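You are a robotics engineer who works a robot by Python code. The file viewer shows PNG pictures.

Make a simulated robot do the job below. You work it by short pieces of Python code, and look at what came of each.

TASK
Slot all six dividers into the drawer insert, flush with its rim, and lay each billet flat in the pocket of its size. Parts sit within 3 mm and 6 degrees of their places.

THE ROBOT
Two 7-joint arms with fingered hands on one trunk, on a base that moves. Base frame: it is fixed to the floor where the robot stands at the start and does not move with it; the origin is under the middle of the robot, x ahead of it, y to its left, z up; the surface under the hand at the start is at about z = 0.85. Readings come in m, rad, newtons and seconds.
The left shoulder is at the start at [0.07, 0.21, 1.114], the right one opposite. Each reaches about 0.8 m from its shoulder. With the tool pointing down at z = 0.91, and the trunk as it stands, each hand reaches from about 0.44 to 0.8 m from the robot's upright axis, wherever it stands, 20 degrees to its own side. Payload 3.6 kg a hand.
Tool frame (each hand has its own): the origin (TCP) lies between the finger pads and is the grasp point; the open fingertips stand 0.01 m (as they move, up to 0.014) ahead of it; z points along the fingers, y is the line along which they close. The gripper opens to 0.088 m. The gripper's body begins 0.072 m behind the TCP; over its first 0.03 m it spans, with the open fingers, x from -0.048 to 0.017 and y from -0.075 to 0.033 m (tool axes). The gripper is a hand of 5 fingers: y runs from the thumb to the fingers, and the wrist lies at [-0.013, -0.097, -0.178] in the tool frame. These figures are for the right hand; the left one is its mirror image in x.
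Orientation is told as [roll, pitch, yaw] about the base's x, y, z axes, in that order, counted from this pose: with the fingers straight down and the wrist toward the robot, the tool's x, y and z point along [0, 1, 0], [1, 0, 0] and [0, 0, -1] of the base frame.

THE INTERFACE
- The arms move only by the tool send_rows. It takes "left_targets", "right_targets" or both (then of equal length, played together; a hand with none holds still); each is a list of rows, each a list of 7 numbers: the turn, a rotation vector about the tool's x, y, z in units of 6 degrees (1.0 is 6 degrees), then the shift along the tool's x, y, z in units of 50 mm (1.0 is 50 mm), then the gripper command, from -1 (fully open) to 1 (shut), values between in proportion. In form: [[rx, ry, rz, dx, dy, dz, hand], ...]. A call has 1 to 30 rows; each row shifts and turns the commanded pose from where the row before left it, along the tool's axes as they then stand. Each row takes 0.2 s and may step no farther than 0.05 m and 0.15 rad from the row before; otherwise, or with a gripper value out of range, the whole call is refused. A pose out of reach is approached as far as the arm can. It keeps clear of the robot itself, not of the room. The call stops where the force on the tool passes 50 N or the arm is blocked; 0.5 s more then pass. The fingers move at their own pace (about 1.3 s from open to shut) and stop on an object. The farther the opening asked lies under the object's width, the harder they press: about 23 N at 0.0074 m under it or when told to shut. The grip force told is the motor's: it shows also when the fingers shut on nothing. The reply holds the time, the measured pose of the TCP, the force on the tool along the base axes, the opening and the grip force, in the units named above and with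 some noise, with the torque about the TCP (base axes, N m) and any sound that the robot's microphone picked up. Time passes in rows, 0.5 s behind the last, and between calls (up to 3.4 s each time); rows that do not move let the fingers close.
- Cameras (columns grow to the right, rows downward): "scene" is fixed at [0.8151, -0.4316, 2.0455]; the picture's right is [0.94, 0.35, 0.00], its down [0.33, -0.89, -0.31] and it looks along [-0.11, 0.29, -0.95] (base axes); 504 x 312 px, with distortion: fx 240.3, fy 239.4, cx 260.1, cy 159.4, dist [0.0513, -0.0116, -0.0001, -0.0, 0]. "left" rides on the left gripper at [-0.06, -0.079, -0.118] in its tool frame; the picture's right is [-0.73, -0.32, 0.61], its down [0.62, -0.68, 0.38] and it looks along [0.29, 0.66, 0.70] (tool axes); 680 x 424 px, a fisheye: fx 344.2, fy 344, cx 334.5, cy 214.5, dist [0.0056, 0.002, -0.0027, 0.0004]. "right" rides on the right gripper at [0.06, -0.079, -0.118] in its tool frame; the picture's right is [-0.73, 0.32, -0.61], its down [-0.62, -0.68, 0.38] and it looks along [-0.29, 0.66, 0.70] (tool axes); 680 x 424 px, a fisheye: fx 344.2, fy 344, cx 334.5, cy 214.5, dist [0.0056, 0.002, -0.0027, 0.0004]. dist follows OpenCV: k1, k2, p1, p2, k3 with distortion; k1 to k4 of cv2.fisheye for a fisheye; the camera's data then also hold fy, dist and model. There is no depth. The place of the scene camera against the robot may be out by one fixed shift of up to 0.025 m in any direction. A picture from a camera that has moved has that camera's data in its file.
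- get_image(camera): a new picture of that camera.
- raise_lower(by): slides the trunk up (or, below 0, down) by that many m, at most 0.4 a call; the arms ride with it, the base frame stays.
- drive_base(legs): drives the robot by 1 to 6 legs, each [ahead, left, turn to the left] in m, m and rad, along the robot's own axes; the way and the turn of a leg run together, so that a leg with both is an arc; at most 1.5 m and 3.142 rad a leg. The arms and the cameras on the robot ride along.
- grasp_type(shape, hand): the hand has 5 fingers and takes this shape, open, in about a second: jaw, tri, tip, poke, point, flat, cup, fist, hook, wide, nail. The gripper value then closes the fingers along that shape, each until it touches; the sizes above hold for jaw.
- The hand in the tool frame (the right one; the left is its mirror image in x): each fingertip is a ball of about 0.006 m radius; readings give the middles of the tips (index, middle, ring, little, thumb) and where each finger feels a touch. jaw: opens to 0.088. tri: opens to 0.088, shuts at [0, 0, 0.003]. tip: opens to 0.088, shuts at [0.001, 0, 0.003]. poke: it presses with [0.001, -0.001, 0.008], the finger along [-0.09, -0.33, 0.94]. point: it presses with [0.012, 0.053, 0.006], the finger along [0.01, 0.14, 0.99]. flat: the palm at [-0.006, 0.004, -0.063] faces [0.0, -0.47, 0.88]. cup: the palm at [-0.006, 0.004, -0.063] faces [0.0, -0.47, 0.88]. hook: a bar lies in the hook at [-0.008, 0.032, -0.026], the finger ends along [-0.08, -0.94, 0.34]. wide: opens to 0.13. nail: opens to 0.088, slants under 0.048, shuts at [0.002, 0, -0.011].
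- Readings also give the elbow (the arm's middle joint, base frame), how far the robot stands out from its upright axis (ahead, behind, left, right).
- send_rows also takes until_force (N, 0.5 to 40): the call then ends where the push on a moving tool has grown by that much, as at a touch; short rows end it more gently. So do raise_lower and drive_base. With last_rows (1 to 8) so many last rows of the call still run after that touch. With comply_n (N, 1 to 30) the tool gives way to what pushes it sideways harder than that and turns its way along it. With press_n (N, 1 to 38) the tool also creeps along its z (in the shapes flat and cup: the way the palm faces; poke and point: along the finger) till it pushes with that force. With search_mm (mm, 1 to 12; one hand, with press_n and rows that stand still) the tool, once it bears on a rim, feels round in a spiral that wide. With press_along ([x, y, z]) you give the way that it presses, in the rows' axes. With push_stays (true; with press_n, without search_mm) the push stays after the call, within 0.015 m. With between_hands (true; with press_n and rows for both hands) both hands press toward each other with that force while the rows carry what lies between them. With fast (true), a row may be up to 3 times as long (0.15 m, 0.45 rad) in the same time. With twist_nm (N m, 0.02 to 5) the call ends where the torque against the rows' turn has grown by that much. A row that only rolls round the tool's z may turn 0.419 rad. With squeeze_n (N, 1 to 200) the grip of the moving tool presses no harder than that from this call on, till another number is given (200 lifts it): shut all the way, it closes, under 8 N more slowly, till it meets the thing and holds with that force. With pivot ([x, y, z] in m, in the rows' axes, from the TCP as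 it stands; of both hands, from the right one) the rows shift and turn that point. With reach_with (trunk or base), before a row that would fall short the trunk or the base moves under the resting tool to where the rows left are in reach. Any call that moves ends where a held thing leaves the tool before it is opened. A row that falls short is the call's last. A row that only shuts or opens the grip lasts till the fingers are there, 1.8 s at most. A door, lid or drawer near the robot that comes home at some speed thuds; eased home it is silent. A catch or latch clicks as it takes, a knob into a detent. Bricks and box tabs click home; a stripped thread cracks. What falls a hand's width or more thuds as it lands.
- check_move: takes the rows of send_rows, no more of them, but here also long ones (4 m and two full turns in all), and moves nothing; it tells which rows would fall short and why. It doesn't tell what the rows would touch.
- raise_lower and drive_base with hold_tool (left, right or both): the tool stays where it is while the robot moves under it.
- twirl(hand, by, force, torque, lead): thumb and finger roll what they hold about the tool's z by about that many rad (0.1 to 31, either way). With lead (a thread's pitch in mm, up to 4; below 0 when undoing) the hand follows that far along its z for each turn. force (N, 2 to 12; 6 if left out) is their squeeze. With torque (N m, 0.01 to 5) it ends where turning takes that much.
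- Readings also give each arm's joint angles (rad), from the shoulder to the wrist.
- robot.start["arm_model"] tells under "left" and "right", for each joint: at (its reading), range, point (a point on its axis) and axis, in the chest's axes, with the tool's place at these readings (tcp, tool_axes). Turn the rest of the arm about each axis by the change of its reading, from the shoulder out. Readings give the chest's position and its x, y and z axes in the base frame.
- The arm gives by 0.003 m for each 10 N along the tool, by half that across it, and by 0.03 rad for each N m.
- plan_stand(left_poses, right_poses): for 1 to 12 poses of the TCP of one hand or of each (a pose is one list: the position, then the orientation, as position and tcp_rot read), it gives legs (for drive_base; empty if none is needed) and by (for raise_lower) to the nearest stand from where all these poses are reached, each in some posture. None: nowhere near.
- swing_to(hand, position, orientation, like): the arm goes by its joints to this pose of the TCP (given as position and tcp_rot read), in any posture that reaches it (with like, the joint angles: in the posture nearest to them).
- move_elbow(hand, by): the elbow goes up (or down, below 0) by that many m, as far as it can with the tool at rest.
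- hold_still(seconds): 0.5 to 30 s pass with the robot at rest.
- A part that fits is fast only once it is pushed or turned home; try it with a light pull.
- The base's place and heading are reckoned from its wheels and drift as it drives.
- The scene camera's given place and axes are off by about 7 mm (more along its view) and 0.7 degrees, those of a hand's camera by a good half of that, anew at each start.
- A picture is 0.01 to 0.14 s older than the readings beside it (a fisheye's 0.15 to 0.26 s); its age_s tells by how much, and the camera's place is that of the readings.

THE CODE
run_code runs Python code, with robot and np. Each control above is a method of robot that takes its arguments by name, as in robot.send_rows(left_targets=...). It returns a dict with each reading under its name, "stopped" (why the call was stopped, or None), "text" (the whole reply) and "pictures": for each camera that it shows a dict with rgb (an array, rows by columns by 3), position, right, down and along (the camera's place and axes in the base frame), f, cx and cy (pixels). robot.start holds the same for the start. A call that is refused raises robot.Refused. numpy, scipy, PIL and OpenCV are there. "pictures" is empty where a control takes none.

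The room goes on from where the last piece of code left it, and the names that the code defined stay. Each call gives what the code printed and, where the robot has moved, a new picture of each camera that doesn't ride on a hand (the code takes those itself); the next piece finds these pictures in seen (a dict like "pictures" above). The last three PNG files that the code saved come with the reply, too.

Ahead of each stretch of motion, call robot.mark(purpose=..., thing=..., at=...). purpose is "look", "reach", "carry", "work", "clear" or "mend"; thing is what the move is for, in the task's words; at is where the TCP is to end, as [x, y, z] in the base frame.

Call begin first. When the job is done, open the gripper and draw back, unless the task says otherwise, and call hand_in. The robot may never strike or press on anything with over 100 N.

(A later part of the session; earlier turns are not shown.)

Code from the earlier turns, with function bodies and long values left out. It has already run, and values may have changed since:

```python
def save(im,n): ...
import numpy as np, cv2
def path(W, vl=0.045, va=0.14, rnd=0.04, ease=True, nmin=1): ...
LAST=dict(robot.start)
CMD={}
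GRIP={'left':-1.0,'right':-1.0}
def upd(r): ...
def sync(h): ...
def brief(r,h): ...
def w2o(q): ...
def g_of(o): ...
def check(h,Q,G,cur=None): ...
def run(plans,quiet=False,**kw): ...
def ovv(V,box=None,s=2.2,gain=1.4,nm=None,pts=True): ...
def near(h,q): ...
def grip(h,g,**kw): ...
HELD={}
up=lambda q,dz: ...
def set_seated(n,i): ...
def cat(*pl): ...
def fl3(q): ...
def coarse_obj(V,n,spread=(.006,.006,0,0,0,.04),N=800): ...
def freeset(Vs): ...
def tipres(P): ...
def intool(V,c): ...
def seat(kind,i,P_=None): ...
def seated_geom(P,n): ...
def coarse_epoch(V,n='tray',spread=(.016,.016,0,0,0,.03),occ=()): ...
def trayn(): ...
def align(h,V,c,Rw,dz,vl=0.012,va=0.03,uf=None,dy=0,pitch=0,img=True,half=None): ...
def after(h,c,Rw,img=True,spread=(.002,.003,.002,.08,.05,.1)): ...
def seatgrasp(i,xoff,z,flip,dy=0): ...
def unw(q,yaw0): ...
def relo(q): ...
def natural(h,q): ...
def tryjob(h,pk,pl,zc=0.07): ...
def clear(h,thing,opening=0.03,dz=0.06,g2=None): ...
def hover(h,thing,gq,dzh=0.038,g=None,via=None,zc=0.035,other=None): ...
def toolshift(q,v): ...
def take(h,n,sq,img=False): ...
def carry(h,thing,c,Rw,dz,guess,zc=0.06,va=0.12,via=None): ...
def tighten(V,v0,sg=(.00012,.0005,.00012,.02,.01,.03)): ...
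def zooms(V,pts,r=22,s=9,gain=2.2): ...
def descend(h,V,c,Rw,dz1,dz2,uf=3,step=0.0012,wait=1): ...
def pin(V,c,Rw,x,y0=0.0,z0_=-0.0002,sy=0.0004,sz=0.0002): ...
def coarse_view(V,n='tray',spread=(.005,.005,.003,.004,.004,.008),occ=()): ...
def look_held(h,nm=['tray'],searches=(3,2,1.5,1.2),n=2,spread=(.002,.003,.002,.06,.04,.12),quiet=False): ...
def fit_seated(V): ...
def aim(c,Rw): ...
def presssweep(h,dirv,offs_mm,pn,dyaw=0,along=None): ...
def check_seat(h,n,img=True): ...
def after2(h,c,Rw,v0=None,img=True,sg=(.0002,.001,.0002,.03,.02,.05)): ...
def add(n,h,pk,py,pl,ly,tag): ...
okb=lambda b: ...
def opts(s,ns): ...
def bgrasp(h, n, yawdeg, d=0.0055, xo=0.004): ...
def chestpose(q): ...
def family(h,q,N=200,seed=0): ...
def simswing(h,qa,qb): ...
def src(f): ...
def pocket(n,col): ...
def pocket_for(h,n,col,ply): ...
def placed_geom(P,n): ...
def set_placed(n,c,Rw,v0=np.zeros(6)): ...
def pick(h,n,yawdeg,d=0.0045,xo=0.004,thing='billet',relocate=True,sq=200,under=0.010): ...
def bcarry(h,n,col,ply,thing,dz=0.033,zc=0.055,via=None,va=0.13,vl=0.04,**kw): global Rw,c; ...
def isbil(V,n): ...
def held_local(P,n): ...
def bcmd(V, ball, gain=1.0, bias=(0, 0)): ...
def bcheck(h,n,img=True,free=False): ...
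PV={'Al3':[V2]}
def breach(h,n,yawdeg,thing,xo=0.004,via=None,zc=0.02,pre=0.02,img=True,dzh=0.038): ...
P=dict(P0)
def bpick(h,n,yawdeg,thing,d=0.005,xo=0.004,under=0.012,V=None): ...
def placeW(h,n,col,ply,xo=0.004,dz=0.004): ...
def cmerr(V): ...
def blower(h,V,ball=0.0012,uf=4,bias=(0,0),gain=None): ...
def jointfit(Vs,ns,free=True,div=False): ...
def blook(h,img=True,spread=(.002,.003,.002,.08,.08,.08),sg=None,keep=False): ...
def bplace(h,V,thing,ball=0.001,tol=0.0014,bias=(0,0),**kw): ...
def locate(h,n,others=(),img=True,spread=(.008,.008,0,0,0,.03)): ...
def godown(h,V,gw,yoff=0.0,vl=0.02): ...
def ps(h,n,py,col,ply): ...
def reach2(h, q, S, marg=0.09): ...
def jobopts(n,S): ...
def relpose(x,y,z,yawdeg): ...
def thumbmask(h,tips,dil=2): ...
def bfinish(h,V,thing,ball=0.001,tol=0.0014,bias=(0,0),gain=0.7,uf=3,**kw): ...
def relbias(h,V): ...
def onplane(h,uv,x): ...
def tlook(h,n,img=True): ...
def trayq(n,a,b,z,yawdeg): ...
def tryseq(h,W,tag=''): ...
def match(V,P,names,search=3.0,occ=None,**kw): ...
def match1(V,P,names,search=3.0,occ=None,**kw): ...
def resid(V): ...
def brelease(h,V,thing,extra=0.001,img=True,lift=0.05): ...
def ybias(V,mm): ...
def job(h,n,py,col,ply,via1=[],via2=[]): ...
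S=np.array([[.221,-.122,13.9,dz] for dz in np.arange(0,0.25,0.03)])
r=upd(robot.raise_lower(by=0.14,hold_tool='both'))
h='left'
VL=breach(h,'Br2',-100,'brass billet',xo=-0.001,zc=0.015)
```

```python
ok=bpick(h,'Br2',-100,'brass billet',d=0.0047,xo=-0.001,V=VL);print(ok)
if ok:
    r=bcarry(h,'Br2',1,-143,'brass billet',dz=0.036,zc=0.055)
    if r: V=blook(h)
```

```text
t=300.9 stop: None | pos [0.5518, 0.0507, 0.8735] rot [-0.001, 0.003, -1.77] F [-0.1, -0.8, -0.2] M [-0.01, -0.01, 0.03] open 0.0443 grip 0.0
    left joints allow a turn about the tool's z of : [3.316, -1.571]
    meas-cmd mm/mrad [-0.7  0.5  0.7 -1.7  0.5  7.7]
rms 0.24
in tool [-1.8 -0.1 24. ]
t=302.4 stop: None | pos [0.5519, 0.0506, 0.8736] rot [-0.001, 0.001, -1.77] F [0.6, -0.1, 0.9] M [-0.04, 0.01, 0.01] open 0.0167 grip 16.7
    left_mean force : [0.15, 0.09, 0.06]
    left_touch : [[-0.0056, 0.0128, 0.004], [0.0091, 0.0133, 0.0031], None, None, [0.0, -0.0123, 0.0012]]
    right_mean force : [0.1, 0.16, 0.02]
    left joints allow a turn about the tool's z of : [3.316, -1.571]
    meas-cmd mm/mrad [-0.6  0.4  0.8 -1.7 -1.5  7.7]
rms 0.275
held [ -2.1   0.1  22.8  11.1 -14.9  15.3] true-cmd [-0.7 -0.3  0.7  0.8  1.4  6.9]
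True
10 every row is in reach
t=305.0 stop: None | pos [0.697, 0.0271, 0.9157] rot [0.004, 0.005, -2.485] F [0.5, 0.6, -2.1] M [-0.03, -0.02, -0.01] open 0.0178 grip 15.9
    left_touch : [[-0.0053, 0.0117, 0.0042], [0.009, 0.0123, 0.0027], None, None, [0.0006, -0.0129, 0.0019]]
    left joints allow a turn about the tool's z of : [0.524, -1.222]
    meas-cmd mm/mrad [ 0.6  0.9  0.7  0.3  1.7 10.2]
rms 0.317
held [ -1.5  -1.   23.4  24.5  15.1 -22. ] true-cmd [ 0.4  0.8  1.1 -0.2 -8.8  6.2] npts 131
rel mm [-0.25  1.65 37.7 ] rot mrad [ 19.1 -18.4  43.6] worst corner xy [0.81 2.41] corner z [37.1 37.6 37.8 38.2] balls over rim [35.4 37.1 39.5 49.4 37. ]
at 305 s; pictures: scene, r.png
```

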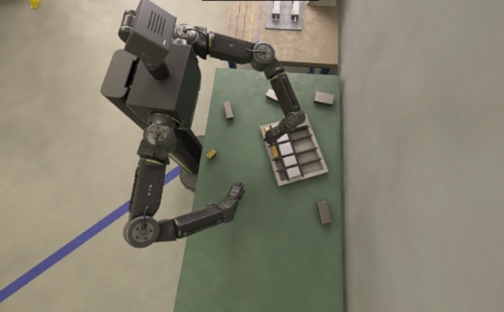

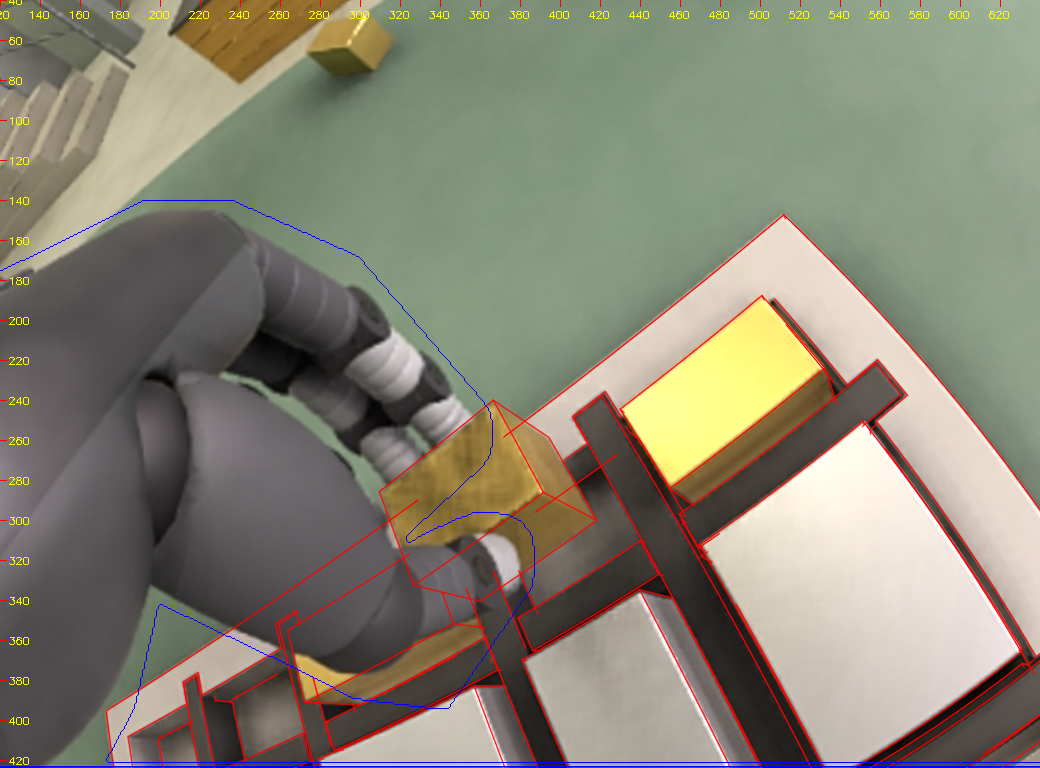

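```python
bias=ybias(V,0.5)
V=bplace(h,V,'brass billet',ball=0.001,bias=bias,extra=0.0,tol=0.0011)
```

```text
t=306.9 stop: None | pos [0.6954, 0.0261, 0.8817] rot [0.0, 0.002, -2.519] F [0.8, -0.4, -1.1] M [0.0, 0.04, 0.01] open 0.0175 grip 14.2
    left_touch : [[-0.005, 0.0126, 0.0051], [0.0091, 0.0121, 0.0033], None, None, [-0.0002, -0.0125, 0.0019]]
    left joints allow a turn about the tool's z of : [0.349, -1.396]
    meas-cmd mm/mrad [ 0.1  1.   1.1 -3.7 -1.3  7. ]
rms 0.367
held [ -1.3  -1.3  23.4  23.   12.1 -21. ] true-cmd [ 0.4  0.7  4.5 -4.1 -7.3  2.4] npts 90
rel mm [0.28 0.55 6.7 ] rot mrad [ 18.9 -11.8   8. ] worst corner xy [0.39 0.68] corner z [6.3 6.7 6.7 7.1] balls over rim [ 4.4  4.   8.4 18.3  6.5]
NOT released [0.1774 0.8939]
at 307 s; pictures: scene, r.png
```

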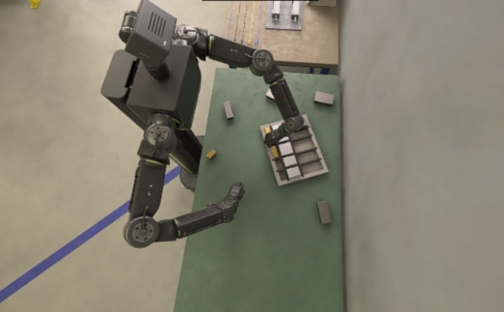

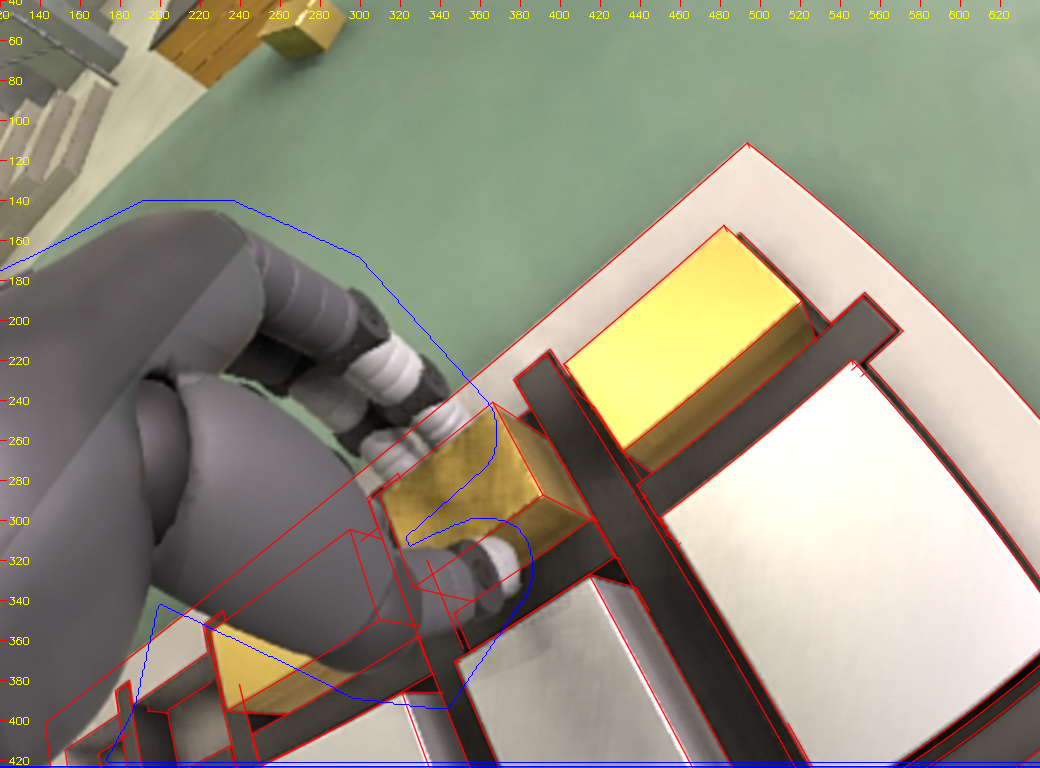

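```python
r=upd(robot.hold_still(seconds=0.5));brief(r,h)
V=blook(h,keep=True,img=False);print(cmerr(V)*1000,bias*1000,V['p'].get('age_s'))
```

```text
t=307.4 stop: None | pos [0.6953, 0.0261, 0.8816] rot [0.0, 0.002, -2.519] F [0.6, -0.4, 0.0] M [-0.02, 0.03, -0.01] open 0.0175 grip 14.1
    left_mean force : [0.02, 0.09, 0.15]
    left_touch : [[-0.0051, 0.0127, 0.0041], [0.0105, 0.0121, 0.0037], None, None, [0.0001, -0.0129, 0.0024]]
    right_mean force : [-0.12, 0.35, 0.25]
rms 0.348
held [ -1.3  -1.4  23.4  22.1  10.2 -21. ] true-cmd [ 0.3  0.8  0.8 -4.1 -8.   3.3] npts 93
rel mm [0.13 0.58 2.96] rot mrad [17.3 -9.8  8.9] worst corner xy [0.24 0.73] corner z [2.6 3.  2.9 3.3] balls over rim [ 0.7  0.3  4.6 14.5  2.7]
[0.0507 0.4432] [ 0.0108 -0.4999] 0.202
at 307 s; pictures: scene
```

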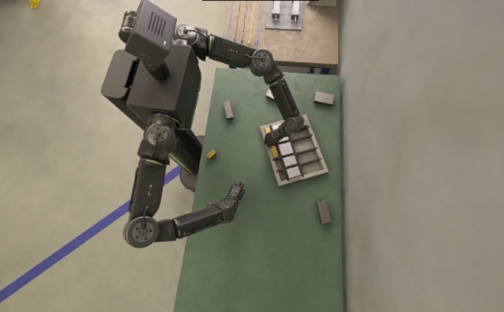

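```python
def blower(h,V,ball=0.0012,uf=4,bias=(0,0),gain=None):
    e=np.linalg.norm(cmerr(V)-bias);gain=gain or max(0.75,1-0.0004/max(e,1e-6))
    tg=bcmd(V,ball,gain,bias=bias);dz=V['rel'][0][2];drop=V['ball'].min()-ball
    mid=tg.copy();mid[2]=V['cmd'][2]-np.clip(dz-0.0215,0.002,max(drop-0.002,0.002))
    n=max(2,int(np.ceil((mid[2]-tg[2]-0.0015)/0.005)));Q=np.vstack([(CMD[h]*0.3+mid*0.7)[None],mid[None],np.linspace(mid,up(tg,0.0015),n+1)[1:],tg[None],tg[None]]);Q[0,2]=(CMD[h][2]+mid[2])/2
    return run({h:(Q,np.full(len(Q),GRIP[h]))},until_force=uf)
V=brelease(h,V,'brass billet',extra=0.0)
jointfit([V],['Br2','Al5','Br1','Al1'],free=False)
```

```text
t=310.0 stop: None | pos [0.6945, 0.0244, 0.9309] rot [0.001, 0.002, -2.519] F [-0.3, -0.1, -0.6] M [0.03, 0.02, 0.04] open 0.0252 grip 0.1
    left joints allow a turn about the tool's z of : [0.349, -1.396]
    meas-cmd mm/mrad [-0.8 -0.7  0.3 -2.7 -1.3  7. ]
rms 0.326
rms 0.325
sBr2 [  0.6   1.7   0.    0.    0.6 -18.1] npts 63 tips [[-0.0053, 0.0191, 0.003], [0.0088, 0.019, 0.0029], [0.0229, 0.019, 0.0001], [0.0363, 0.0215, -0.0105], [0.0003, -0.0197, 0.0033]]
a,b [0.6 1.7 0. ]
rms 0.183
sBr2 [  0.4   1.7  -0.    0.1   0.7 -19.2] [65]
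sAl5 [ 0.2 -1.2 -0.   0.8  0.   7.8] [80]
sBr1 [-0.2 -0.6 -0.  -0.1 -0.5  8.4] [122]
sAl1 [ 1.5 -0.  -0.1  0.1  0.1  6.5] [140]
at 310 s; pictures: scene, l.png
```

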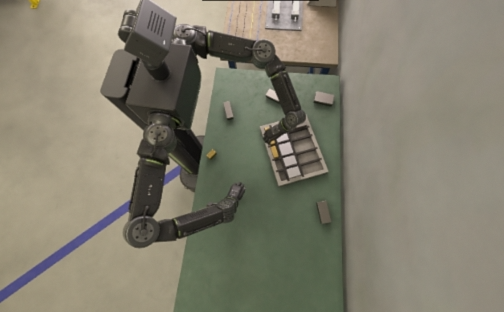

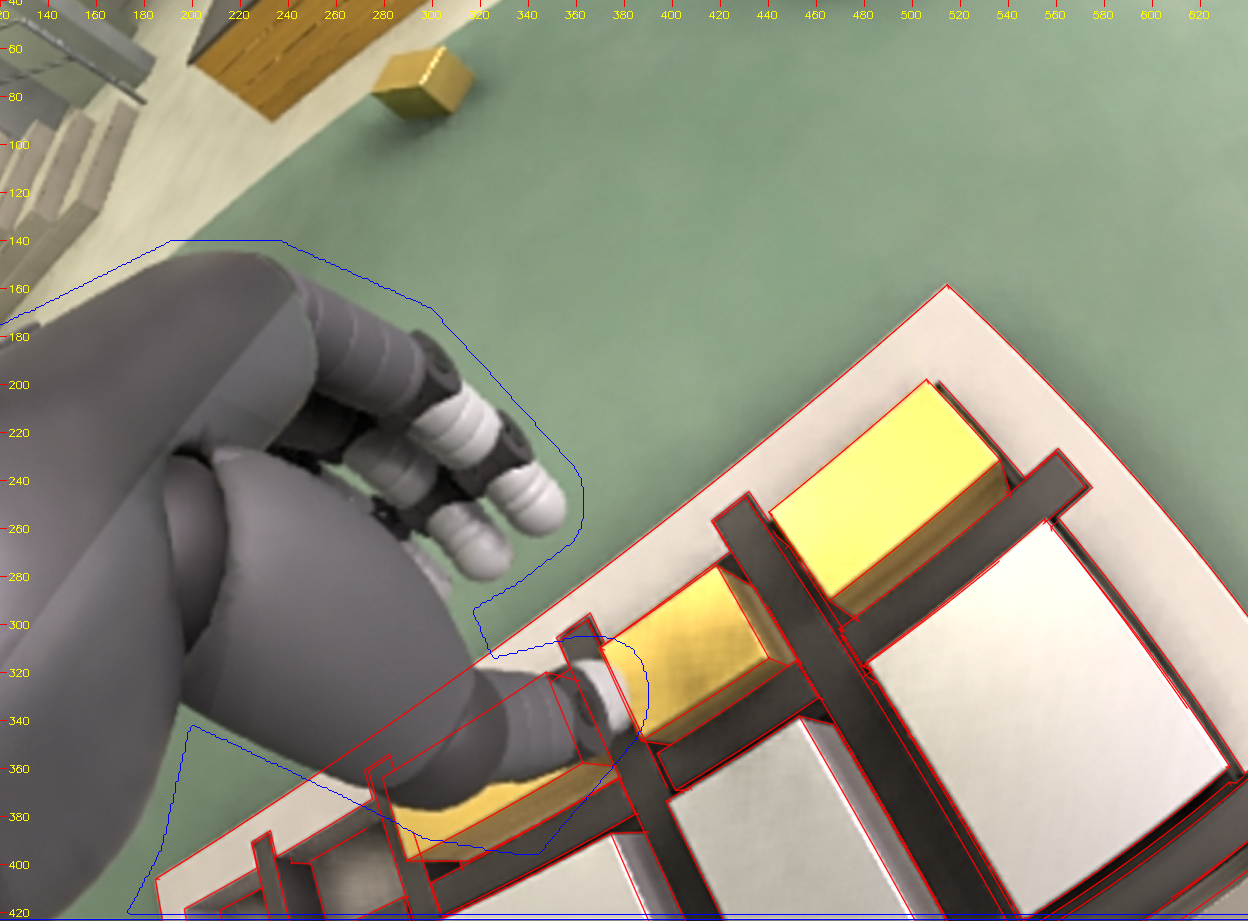

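```python
VL=breach(h,'St4',-145,'steel billet',xo=0.0015,zc=0.015)
```

```text
10 every row is in reach
t=312.3 stop: None | pos [0.4127, 0.1211, 0.9116] rot [-0.003, 0.0, -2.538] F [0.2, -0.3, -0.1] M [0.01, 0.01, -0.01] open 0.0536 grip 0.0
    left joints allow a turn about the tool's z of : [2.094, -0.698]
    meas-cmd mm/mrad [-0.2 -1.9  0.  -3.   0.   8. ]
rms 0.251
St4 moved [ 0.3 -0.6  2.8] [ 0.4079  0.1259 -0.9566  0.1     0.034 ] true-cmd [-0.4 -1.8  0.6 -1.3  0.8  9.4] npts 181
npts 181 top in tool [ 1.  -1.3 37.6]
at 312 s; pictures: scene, r.png
```

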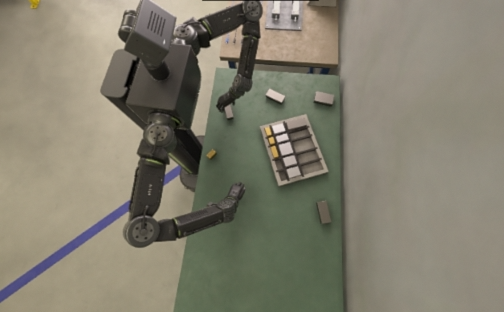

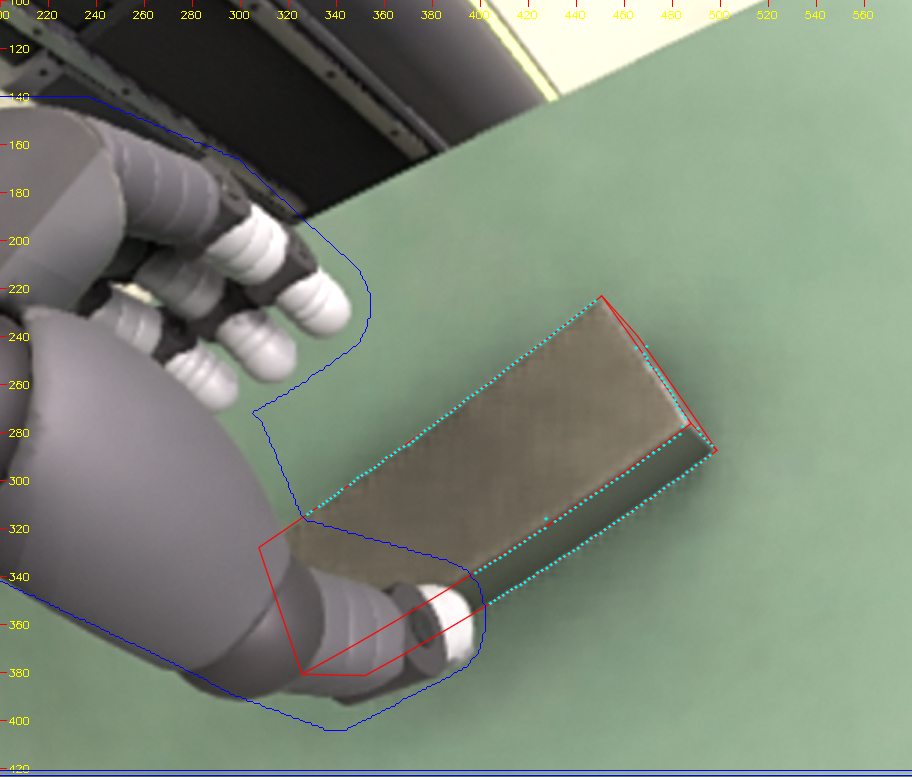

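```python
def bpick(h,n,yawdeg,thing,d=0.005,xo=0.004,under=0.012,V=None):
    V=V or locate(h,n,img=False);gw,w=bgrasp(h,n,yawdeg,d,xo)
    robot.mark(purpose='reach',thing=thing,at=fl3(w2o(gw)))
    r=godown(h,V,gw,yoff=0.0)
    if r['stopped']: return False
    V=take(h,n,200);v=HELD[h]['v']
    if abs(v[1])>0.005 or abs(v[2]-(0.0275-d))>0.0022 or abs(v[0]+xo*(1 if h=='right' else -1))>0.0035: print('OFF',v);return False
    r=grip(h,g_of(max(w-under,0)),squeeze_n=200)
    V=look_held(h,[],spread=(.001,.003,.001,.02,.02,.05));HELD[h]['v'][[1,5]]=P[V['hold']][[1,5]];HELD[h]['v'][2]=(HELD[h]['v'][2]+P[V['hold']][2])/2
    t=r.get(h+'_touch') or [None]*5
    return t[0] is not None and t[1] is not None and t[4] is not None and r[h+'_finger_force']>(18 if n[:2]=='St' else 8)
ok=bpick(h,'St4',-145,'steel billet',d=0.0058,xo=0.0023,under=0.022,V=VL);print(ok)
if ok:
    r=bcarry(h,'St4',1,-53,'steel billet',dz=0.04,zc=0.06,vl=0.035,va=0.11)
    if r: V=blook(h)
```

```text
t=313.5 stop: None | pos [0.4112, 0.125, 0.8718] rot [0.004, -0.001, -2.545] F [0.7, -0.4, 0.7] M [0.0, -0.02, 0.01] open 0.0535 grip 0.0
    left joints allow a turn about the tool's z of : [2.269, -1.396]
    meas-cmd mm/mrad [-1.9  1.1  0.1  2.7 -0.2  7.6]
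rms 0.374
in tool [ 2.7 -2.2 20.7]
t=314.9 stop: None | pos [0.4111, 0.1252, 0.8719] rot [0.005, -0.002, -2.548] F [0.4, 0.4, -0.5] M [0.0, 0.03, -0.11] open 0.0225 grip 23.7
    left_mean force : [-0.21, -0.04, 0.09]
    left_touch : [[-0.0048, 0.0154, 0.0028], [0.0088, 0.0144, 0.0036], [0.0232, 0.0151, 0.0014], None, [0.0004, -0.019, 0.0035]]
    right_mean force : [0.15, 0.12, -0.21]
    left joints allow a turn about the tool's z of : [2.269, -1.396]
    meas-cmd mm/mrad [-2.   1.3  0.2  3.7 -1.2  4.6]
rms 0.21
held [  2.8  -2.6  20.7  47.8  -9.2 -12.8] true-cmd [-1.3 -1.2 -0.6  4.9 -2.7  3.5]
True
19 every row is in reach
t=320.0 stop: None | pos [0.8181, 0.1159, 0.9158] rot [0.007, -0.002, -0.946] F [-0.4, 0.8, -6.5] M [0.02, 0.03, 0.01] open 0.022 grip 22.8
    left_touch : [[-0.0044, 0.0166, 0.0035], [0.0085, 0.0145, 0.0042], [0.0233, 0.0153, 0.0005], None, [0.0, -0.0194, 0.0035]]
    left joints allow a turn about the tool's z of : [0.698, -0.175]
    meas-cmd mm/mrad [-1.2  0.9  0.1  0.9  2.1  6.6]
rms 0.287
held [  2.3  -3.   21.4   8.7  18.4 -38.7] true-cmd [ 0.5  0.2  0.2  0.4 -1.4  3.7] npts 159
rel mm [ 0.12  0.23 39.54] rot mrad [  3.  -24.8  29.6] worst corner xy [0.66 1.72] corner z [38.3 38.3 40.7 40.8] balls over rim [36.3 35.2 38.6 49.1 35.5]
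at 320 s; pictures: scene, r.png
```

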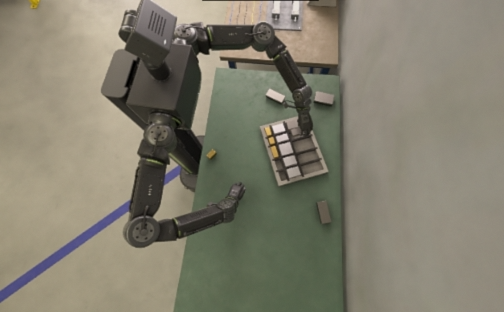

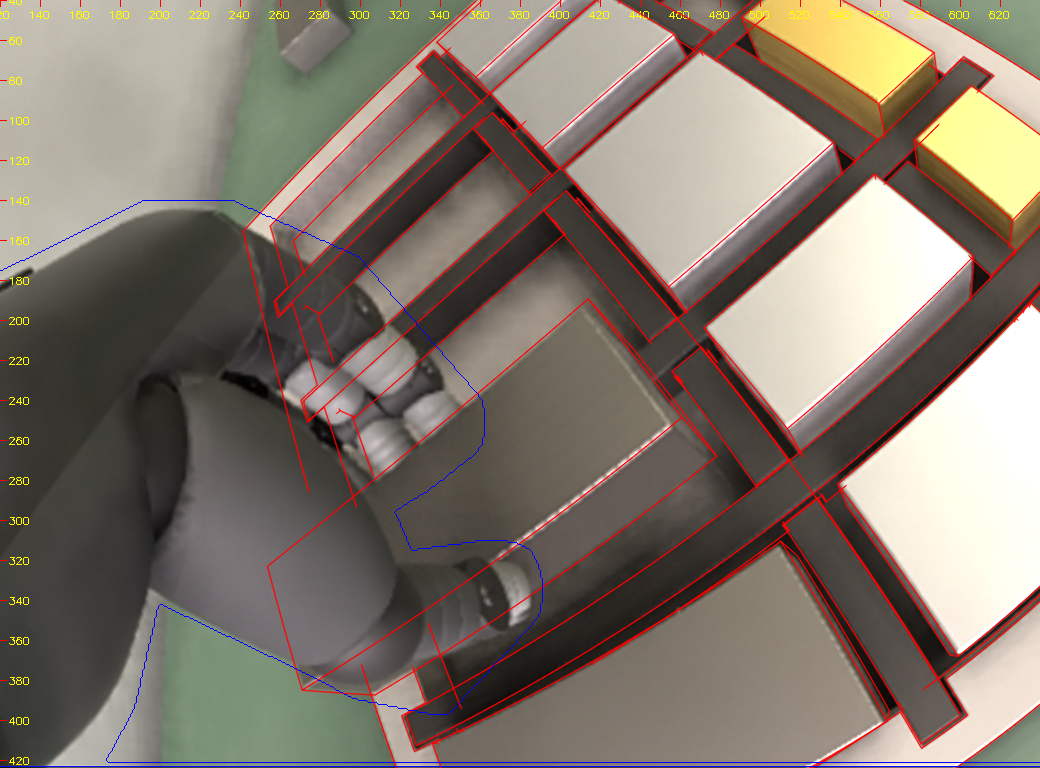

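```python
def zpair(V,box,s=4,gain=1.6,nm=None,fn='r.png'):
    a=ovv(V,box,s,gain,nm=nm,pts=True);b=np.clip(cv2.resize(V['p']['rgb'][box[1]:box[3],box[0]:box[2]],None,fx=s,fy=s,interpolation=cv2.INTER_CUBIC)*gain,0,255).astype(np.uint8)
    m=min(a.shape[0],b.shape[0]);save(np.hstack([a[:m],b[:m]]),fn)
zpair(V,(255,175,495,400),3.6,1.7,['held'])
```

```text
at 320 s; pictures: r.png
```

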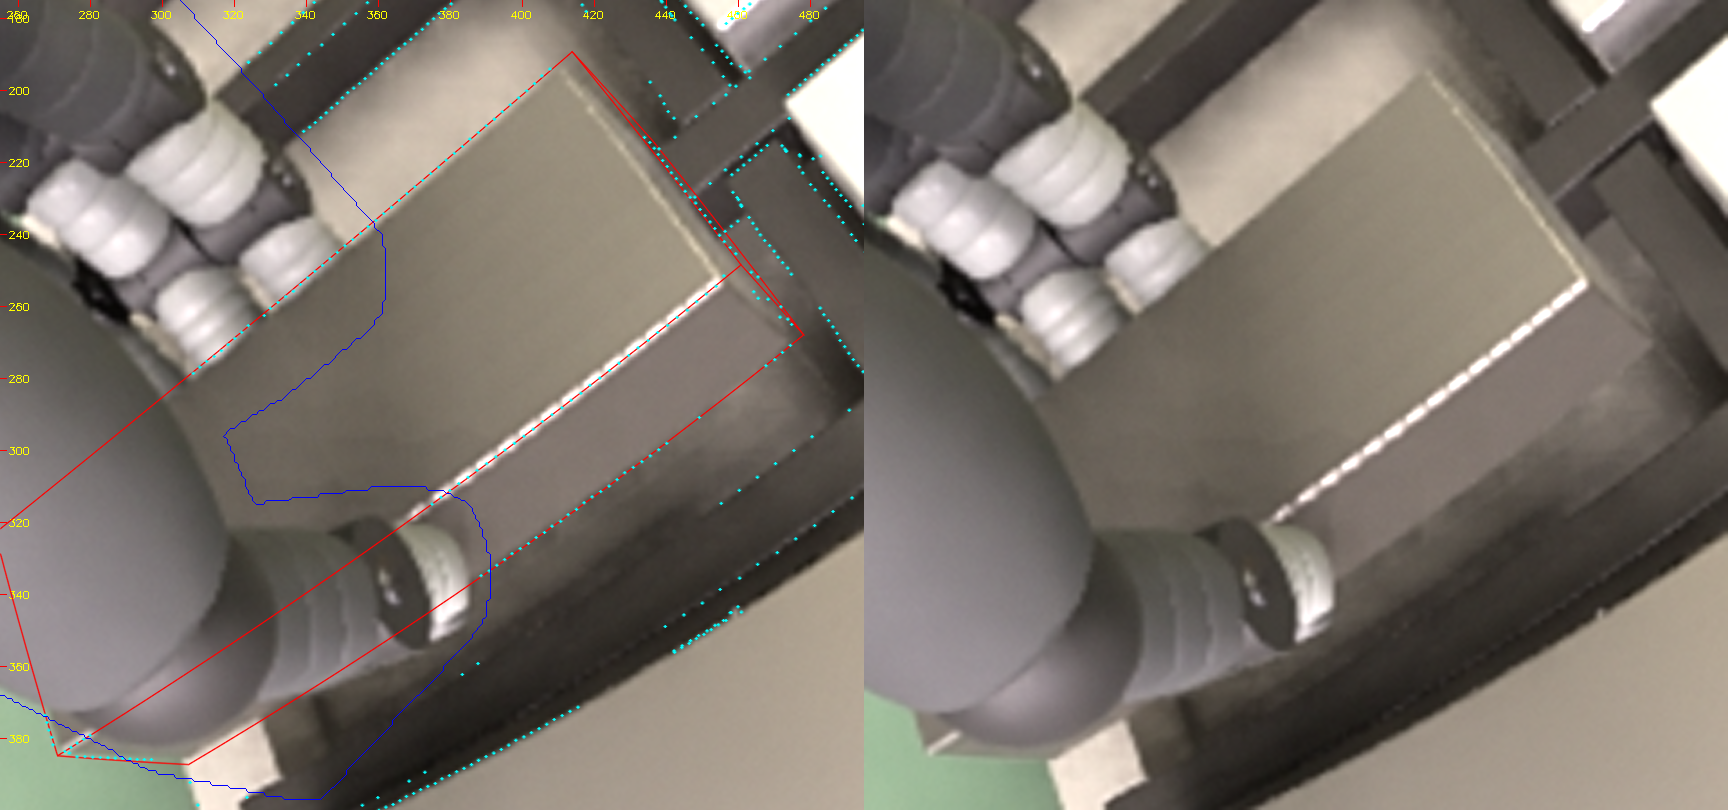

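```python
HELD[h]['v']=np.array([4.2,-2.4,22.3,8,5,-38])/1000
V=blook(h,img=False,keep=True,sg=[.002,.002,.0015,.03,.04,.04]);resid(V)
zpair(V,(255,175,495,400),3.6,1.7,['held'])
```

```text
rms 0.28
held [  3.8  -2.5  22.2   3.8  -4.7 -26.4] true-cmd [ 0.5  0.2  0.2  0.4 -1.4  3.7] npts 173
rel mm [ 1.58 -0.32 38.71] rot mrad [-1.8 -1.7 17.2] worst corner xy [1.88 1.18] corner z [38.7 38.6 38.8 38.8] balls over rim [36.3 35.2 38.6 49.1 35.5]
tray 362 0.35 0.21 | sL1 154 0.27 0.19 | sL2 287 0.34 0.23 | sSC 62 0.29 0.13 | sSB 129 0.27 0.15 | sSD 153 0.41 0.19 | sSA 95 0.21 0.14 | sAl3 139 0.88 0.32 | sAl5 182 0.95 0.21 | sAl4 57 0.87 0.12 | sAl2 110 0.62 0.31 | sAl1 190 0.33 0.24 | sBr1 32 0.2 0.16 | sBr5 129 0.45 0.3 | sSt1 104 1.18 0.44 | sBr2 112 0.35 0.18 | held 173 0.66 0.13 |
at 320 s; pictures: r.png
```

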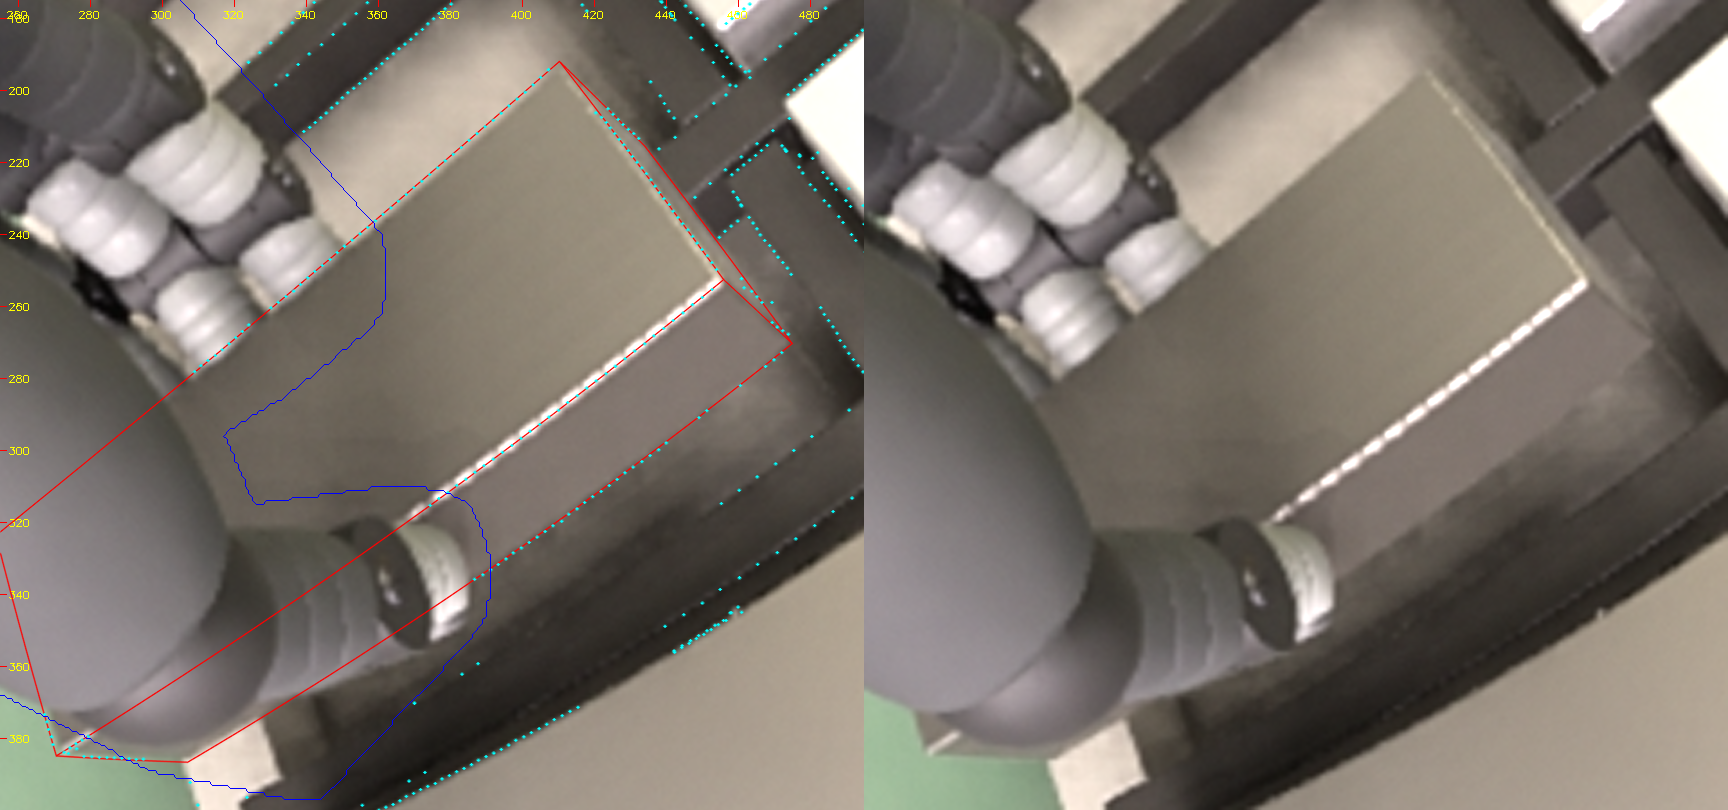

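```python
bias=ybias(V,0.3)
V=bplace(h,V,'steel billet',ball=0.0013,bias=bias,extra=0.003)
```

```text
t=322.1 stop: None | pos [0.8169, 0.1139, 0.8824] rot [0.005, -0.001, -0.955] F [-0.3, 0.5, -6.7] M [-0.06, 0.01, 0.0] open 0.0219 grip 22.5
    left_touch : [[-0.0041, 0.0165, 0.0033], [0.0088, 0.015, 0.004], [0.0227, 0.0156, 0.0006], None, [-0.0004, -0.0179, 0.0038]]
    left joints allow a turn about the tool's z of : [0.698, -0.175]
    meas-cmd mm/mrad [-1.4 -0.4  0.6 -1.1  3.1 10.5]
rms 0.349
held [  3.7  -2.4  22.3   2.3 -13.5 -22.5] true-cmd [-0.4 -0.2  1.9 -1.  -0.1  7.5] npts 145
rel mm [-0.7  -0.14  6.38] rot mrad [-1.8  8.4  4.2] worst corner xy [0.77 0.35] corner z [6.8 6.8 6.  5.9] balls over rim [ 4.   2.9  6.3 16.7  3.3]
NOT released [-0.6284  0.1735]
at 322 s; pictures: scene, r.png
```

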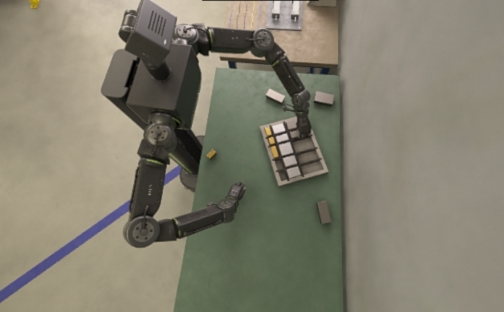

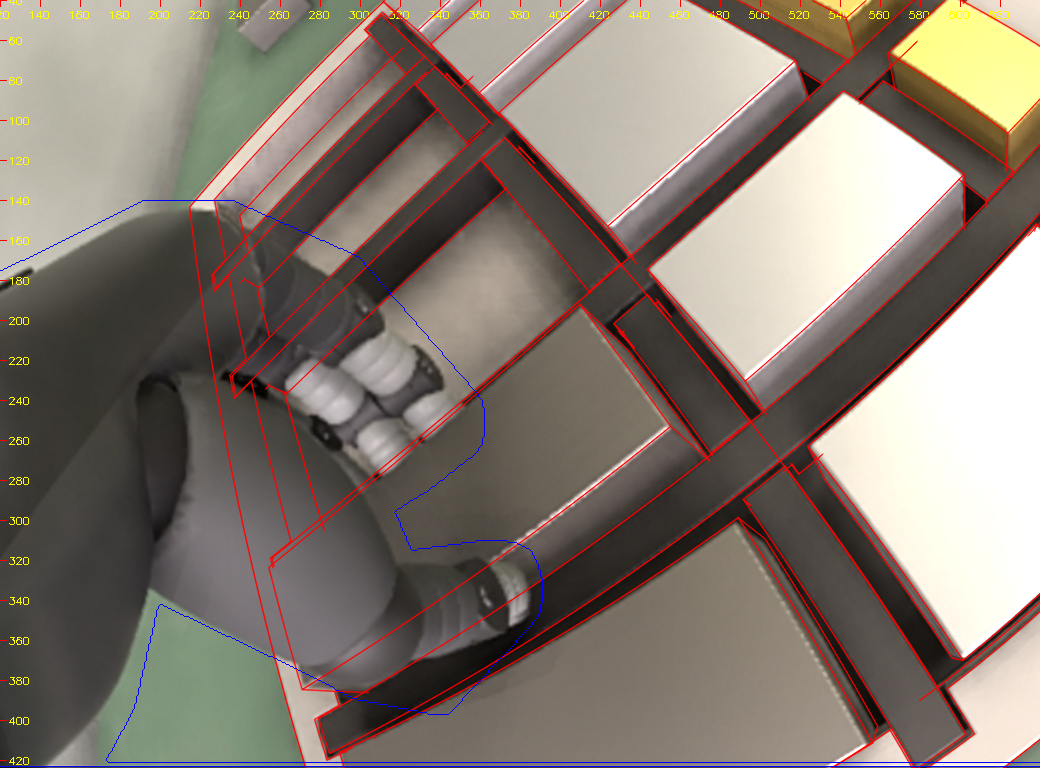

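```python
def bplace(h,V,thing,ball=0.001,tol=0.0013,bias=(0,0),**kw):
    r=blower(h,V,ball,bias=bias);V=blook(h,keep=True);e=cmerr(V)-bias
    if r['stopped'] or np.linalg.norm(e)>tol or abs(V['rel'][1][2])>0.03 or V['rel'][0][2]>0.0075: print('NOT released',e*1000);return V
    return brelease(h,V,thing,**kw)
V=brelease(h,V,'steel billet',extra=0.003)
jointfit([V,PV['St1'][0]],['St4','St1'],free=False)
```

```text
t=324.9 stop: None | pos [0.8163, 0.1152, 0.9322] rot [0.005, -0.002, -0.963] F [-0.4, -0.3, -0.1] M [-0.03, 0.02, -0.02] open 0.0363 grip 0.1
    left joints allow a turn about the tool's z of : [0.873, -0.175]
    meas-cmd mm/mrad [-2.   0.9  0.4 -1.1  2.1  2.5]
rms 0.259
rms 0.247
sSt4 [-0.6  0.  -0.   0.1 -0.3  6.6] npts 131 tips [[-0.0051, 0.0243, 0.0029], [0.0102, 0.0249, 0.005], [0.0243, 0.0251, 0.0007], [0.0363, 0.0258, -0.0103], [-0.0004, -0.026, 0.0031]]
a,b [-0.  -0.6 -0. ]
rms 0.253
sSt4 [-0.   0.1  0.  -0.  -0.3  6.8] [131, 0]
sSt1 [  0.3   1.4   0.2   0.5  -1.6 -23.4] [85, 122]
at 325 s; pictures: scene, l.png
```

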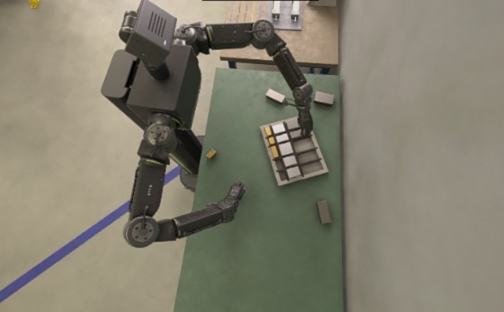

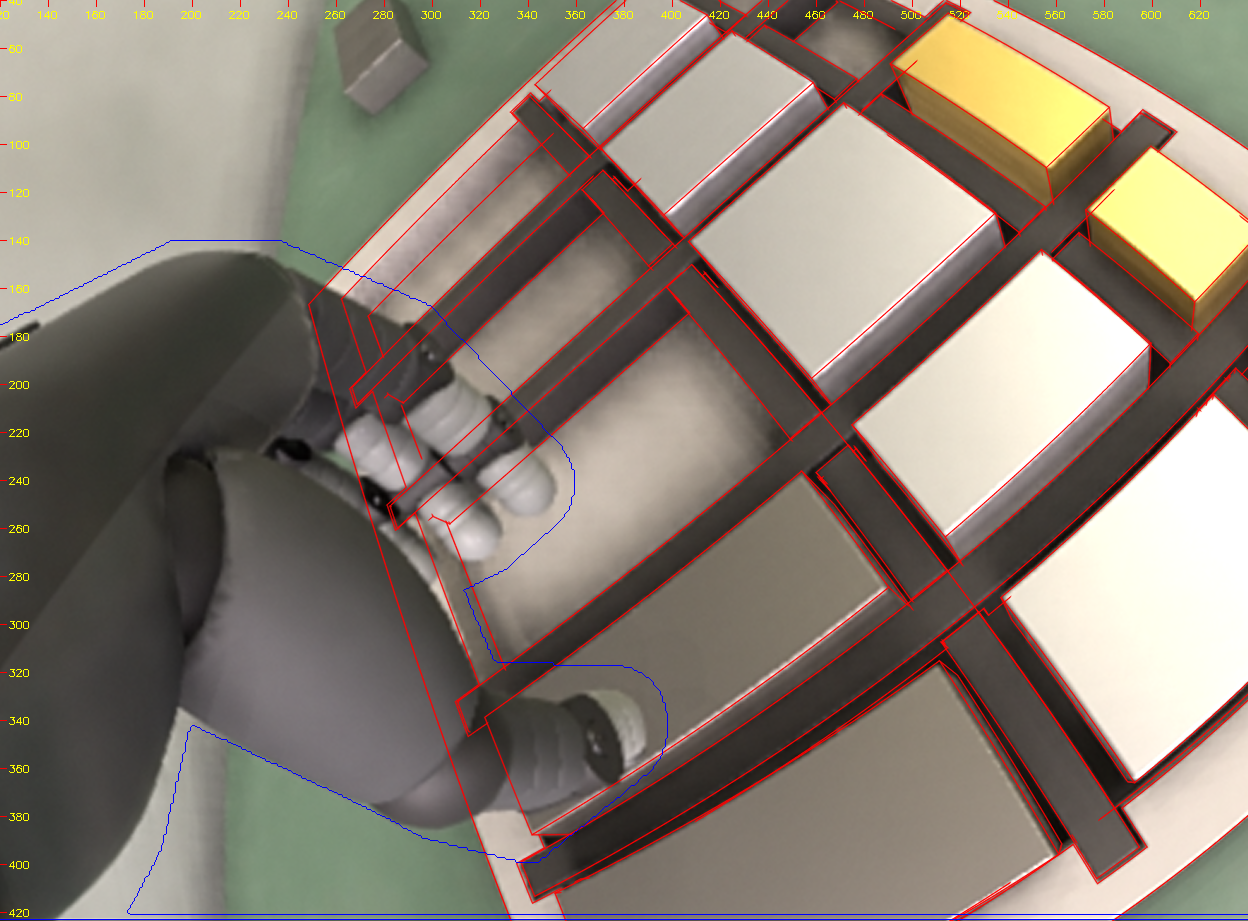

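```python
VL=breach(h,'Br3',-109,'brass billet',xo=0.0032,zc=0.02)
```

```text
14 every row is in reach
t=328.7 stop: None | pos [0.4252, -0.1442, 0.9109] rot [0.0, 0.002, -1.909] F [-0.4, 0.4, 0.1] M [-0.01, 0.0, 0.04] open 0.0669 grip 0.1
    left joints allow a turn about the tool's z of : [0.175, -0.524]
    meas-cmd mm/mrad [-0.4 -0.4 -0.7  0.   2.   6.9]
rms 0.383
Br3 moved [  2.3  -1.  -43.9] [ 0.429  -0.1407  1.1976  0.045   0.025 ] true-cmd [ 0.1 -1.7  0.4  1.6  2.1  4.9] npts 152
npts 152 top in tool [ 5.  -1.3 37.4]
at 329 s; pictures: scene, r.png
```

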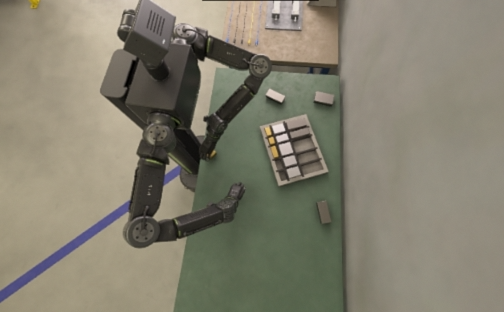

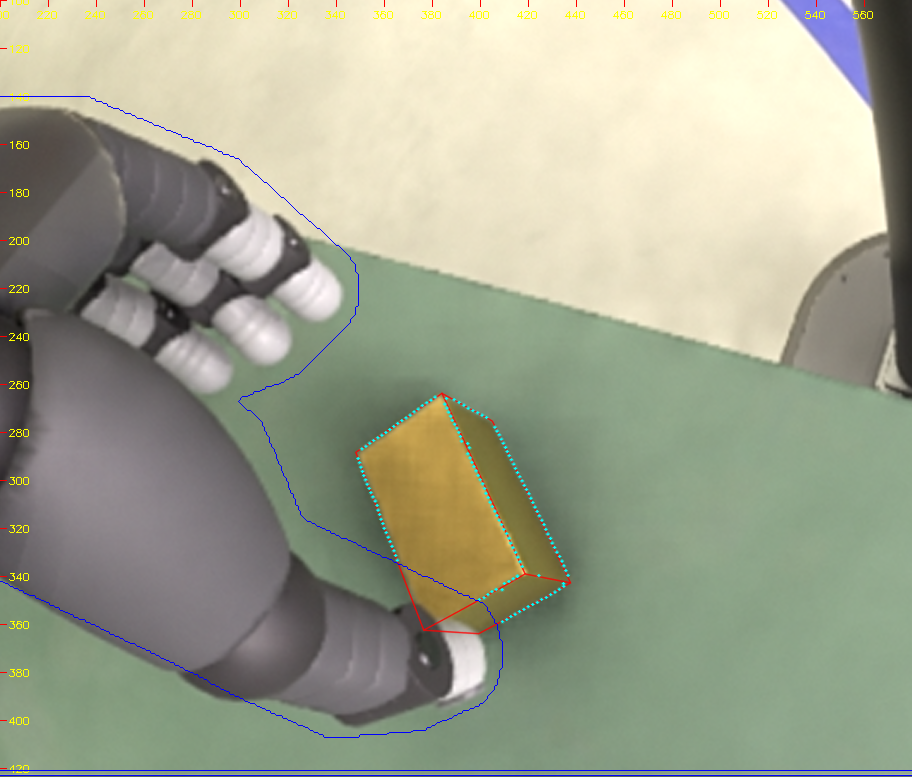

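```python
VL=locate(h,'Br3',img=False)
pk=near(h,w2o(bgrasp(h,'Br3',-109,0.005,0.003)[0]));Q=path([CMD[h],up(pk,0.02),pk,up(pk,0.055)],0.015,0.1,0.002,False);ck=check(h,Q,np.full(len(Q),GRIP[h]));print(ck)
if ck.startswith('every'):
    ok=bpick(h,'Br3',-109,'brass billet',d=0.0049,xo=0.003,V=VL);print(ok)
    if ok:
        r=bcarry(h,'Br3',3,-53,'brass billet',dz=0.036,zc=0.055)
        if r: V=blook(h,img=False);zpair(V,(270,190,450,400),4,1.5,['held'])
```

```text
rms 0.346
Br3 moved [-0.   0.  -0.3] [ 0.4289 -0.1407  1.1973  0.045   0.025 ] true-cmd [ 0.1 -1.7  0.3  1.6  2.2  4.9] npts 151
every row is in reach
t=330.0 stop: None | pos [0.4289, -0.1442, 0.8713] rot [0.0, -0.001, -1.961] F [-0.5, 1.4, 1.2] M [0.01, -0.01, 0.0] open 0.0669 grip 0.0
    left joints allow a turn about the tool's z of : [1.396, -1.047]
    meas-cmd mm/mrad [ 1.  -1.  -1.2  1.6  1.2  3.9]
rms 0.3
in tool [ 1.8 -0.6 24.2]
t=331.7 stop: None | pos [0.4289, -0.1444, 0.8711] rot [0.002, -0.003, -1.961] F [0.7, -1.3, -0.3] M [-0.05, 0.03, 0.01] open 0.0355 grip 8.8
    left_mean force : [0.09, -0.06, 0.17]
    left_touch : [[-0.0058, 0.0219, 0.0035], [0.0085, 0.023, 0.0038], None, None, [0.0002, -0.0234, 0.0026]]
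    right_mean force : [-0.15, 0.17, -0.13]
    left joints allow a turn about the tool's z of : [1.396, -1.047]
    meas-cmd mm/mrad [ 1.  -1.2 -1.4  3.6 -0.8  3.9]
rms 0.319
held [  1.6   0.3  22.9  -1.6  -9.2 -20.3] true-cmd [ 1.2 -2.2 -1.1  4.1 -0.5  2.4]
True
13 every row is in reach
t=335.3 stop: None | pos [0.7712, -0.0796, 0.9147] rot [0.003, 0.001, -0.953] F [0.0, 0.5, -2.0] M [0.01, -0.01, -0.03] open 0.0369 grip 12.7
    left_touch : [[-0.0058, 0.0226, 0.0031], [0.0091, 0.0214, 0.0043], None, None, [0.0009, -0.024, 0.0021]]
    left joints allow a turn about the tool's z of : [1.047, -1.745]
    meas-cmd mm/mrad [-0.1 -0.1  0.1  0.7  3.6  7.1]
rms 0.245
held [  0.9  -1.9  21.9   5.1 -21.  -11.7] true-cmd [ 0.8  0.4 -0.3  3.4  2.5  3.7] npts 160
rel mm [ 2.15 -0.04 37.44] rot mrad [15.3 -5.1 -4.9] worst corner xy [2.22 0.15] corner z [37.1 37.5 37.4 37.7] balls over rim [34.3 33.  37.6 47.7 35.5]
at 335 s; pictures: scene, r.png
```

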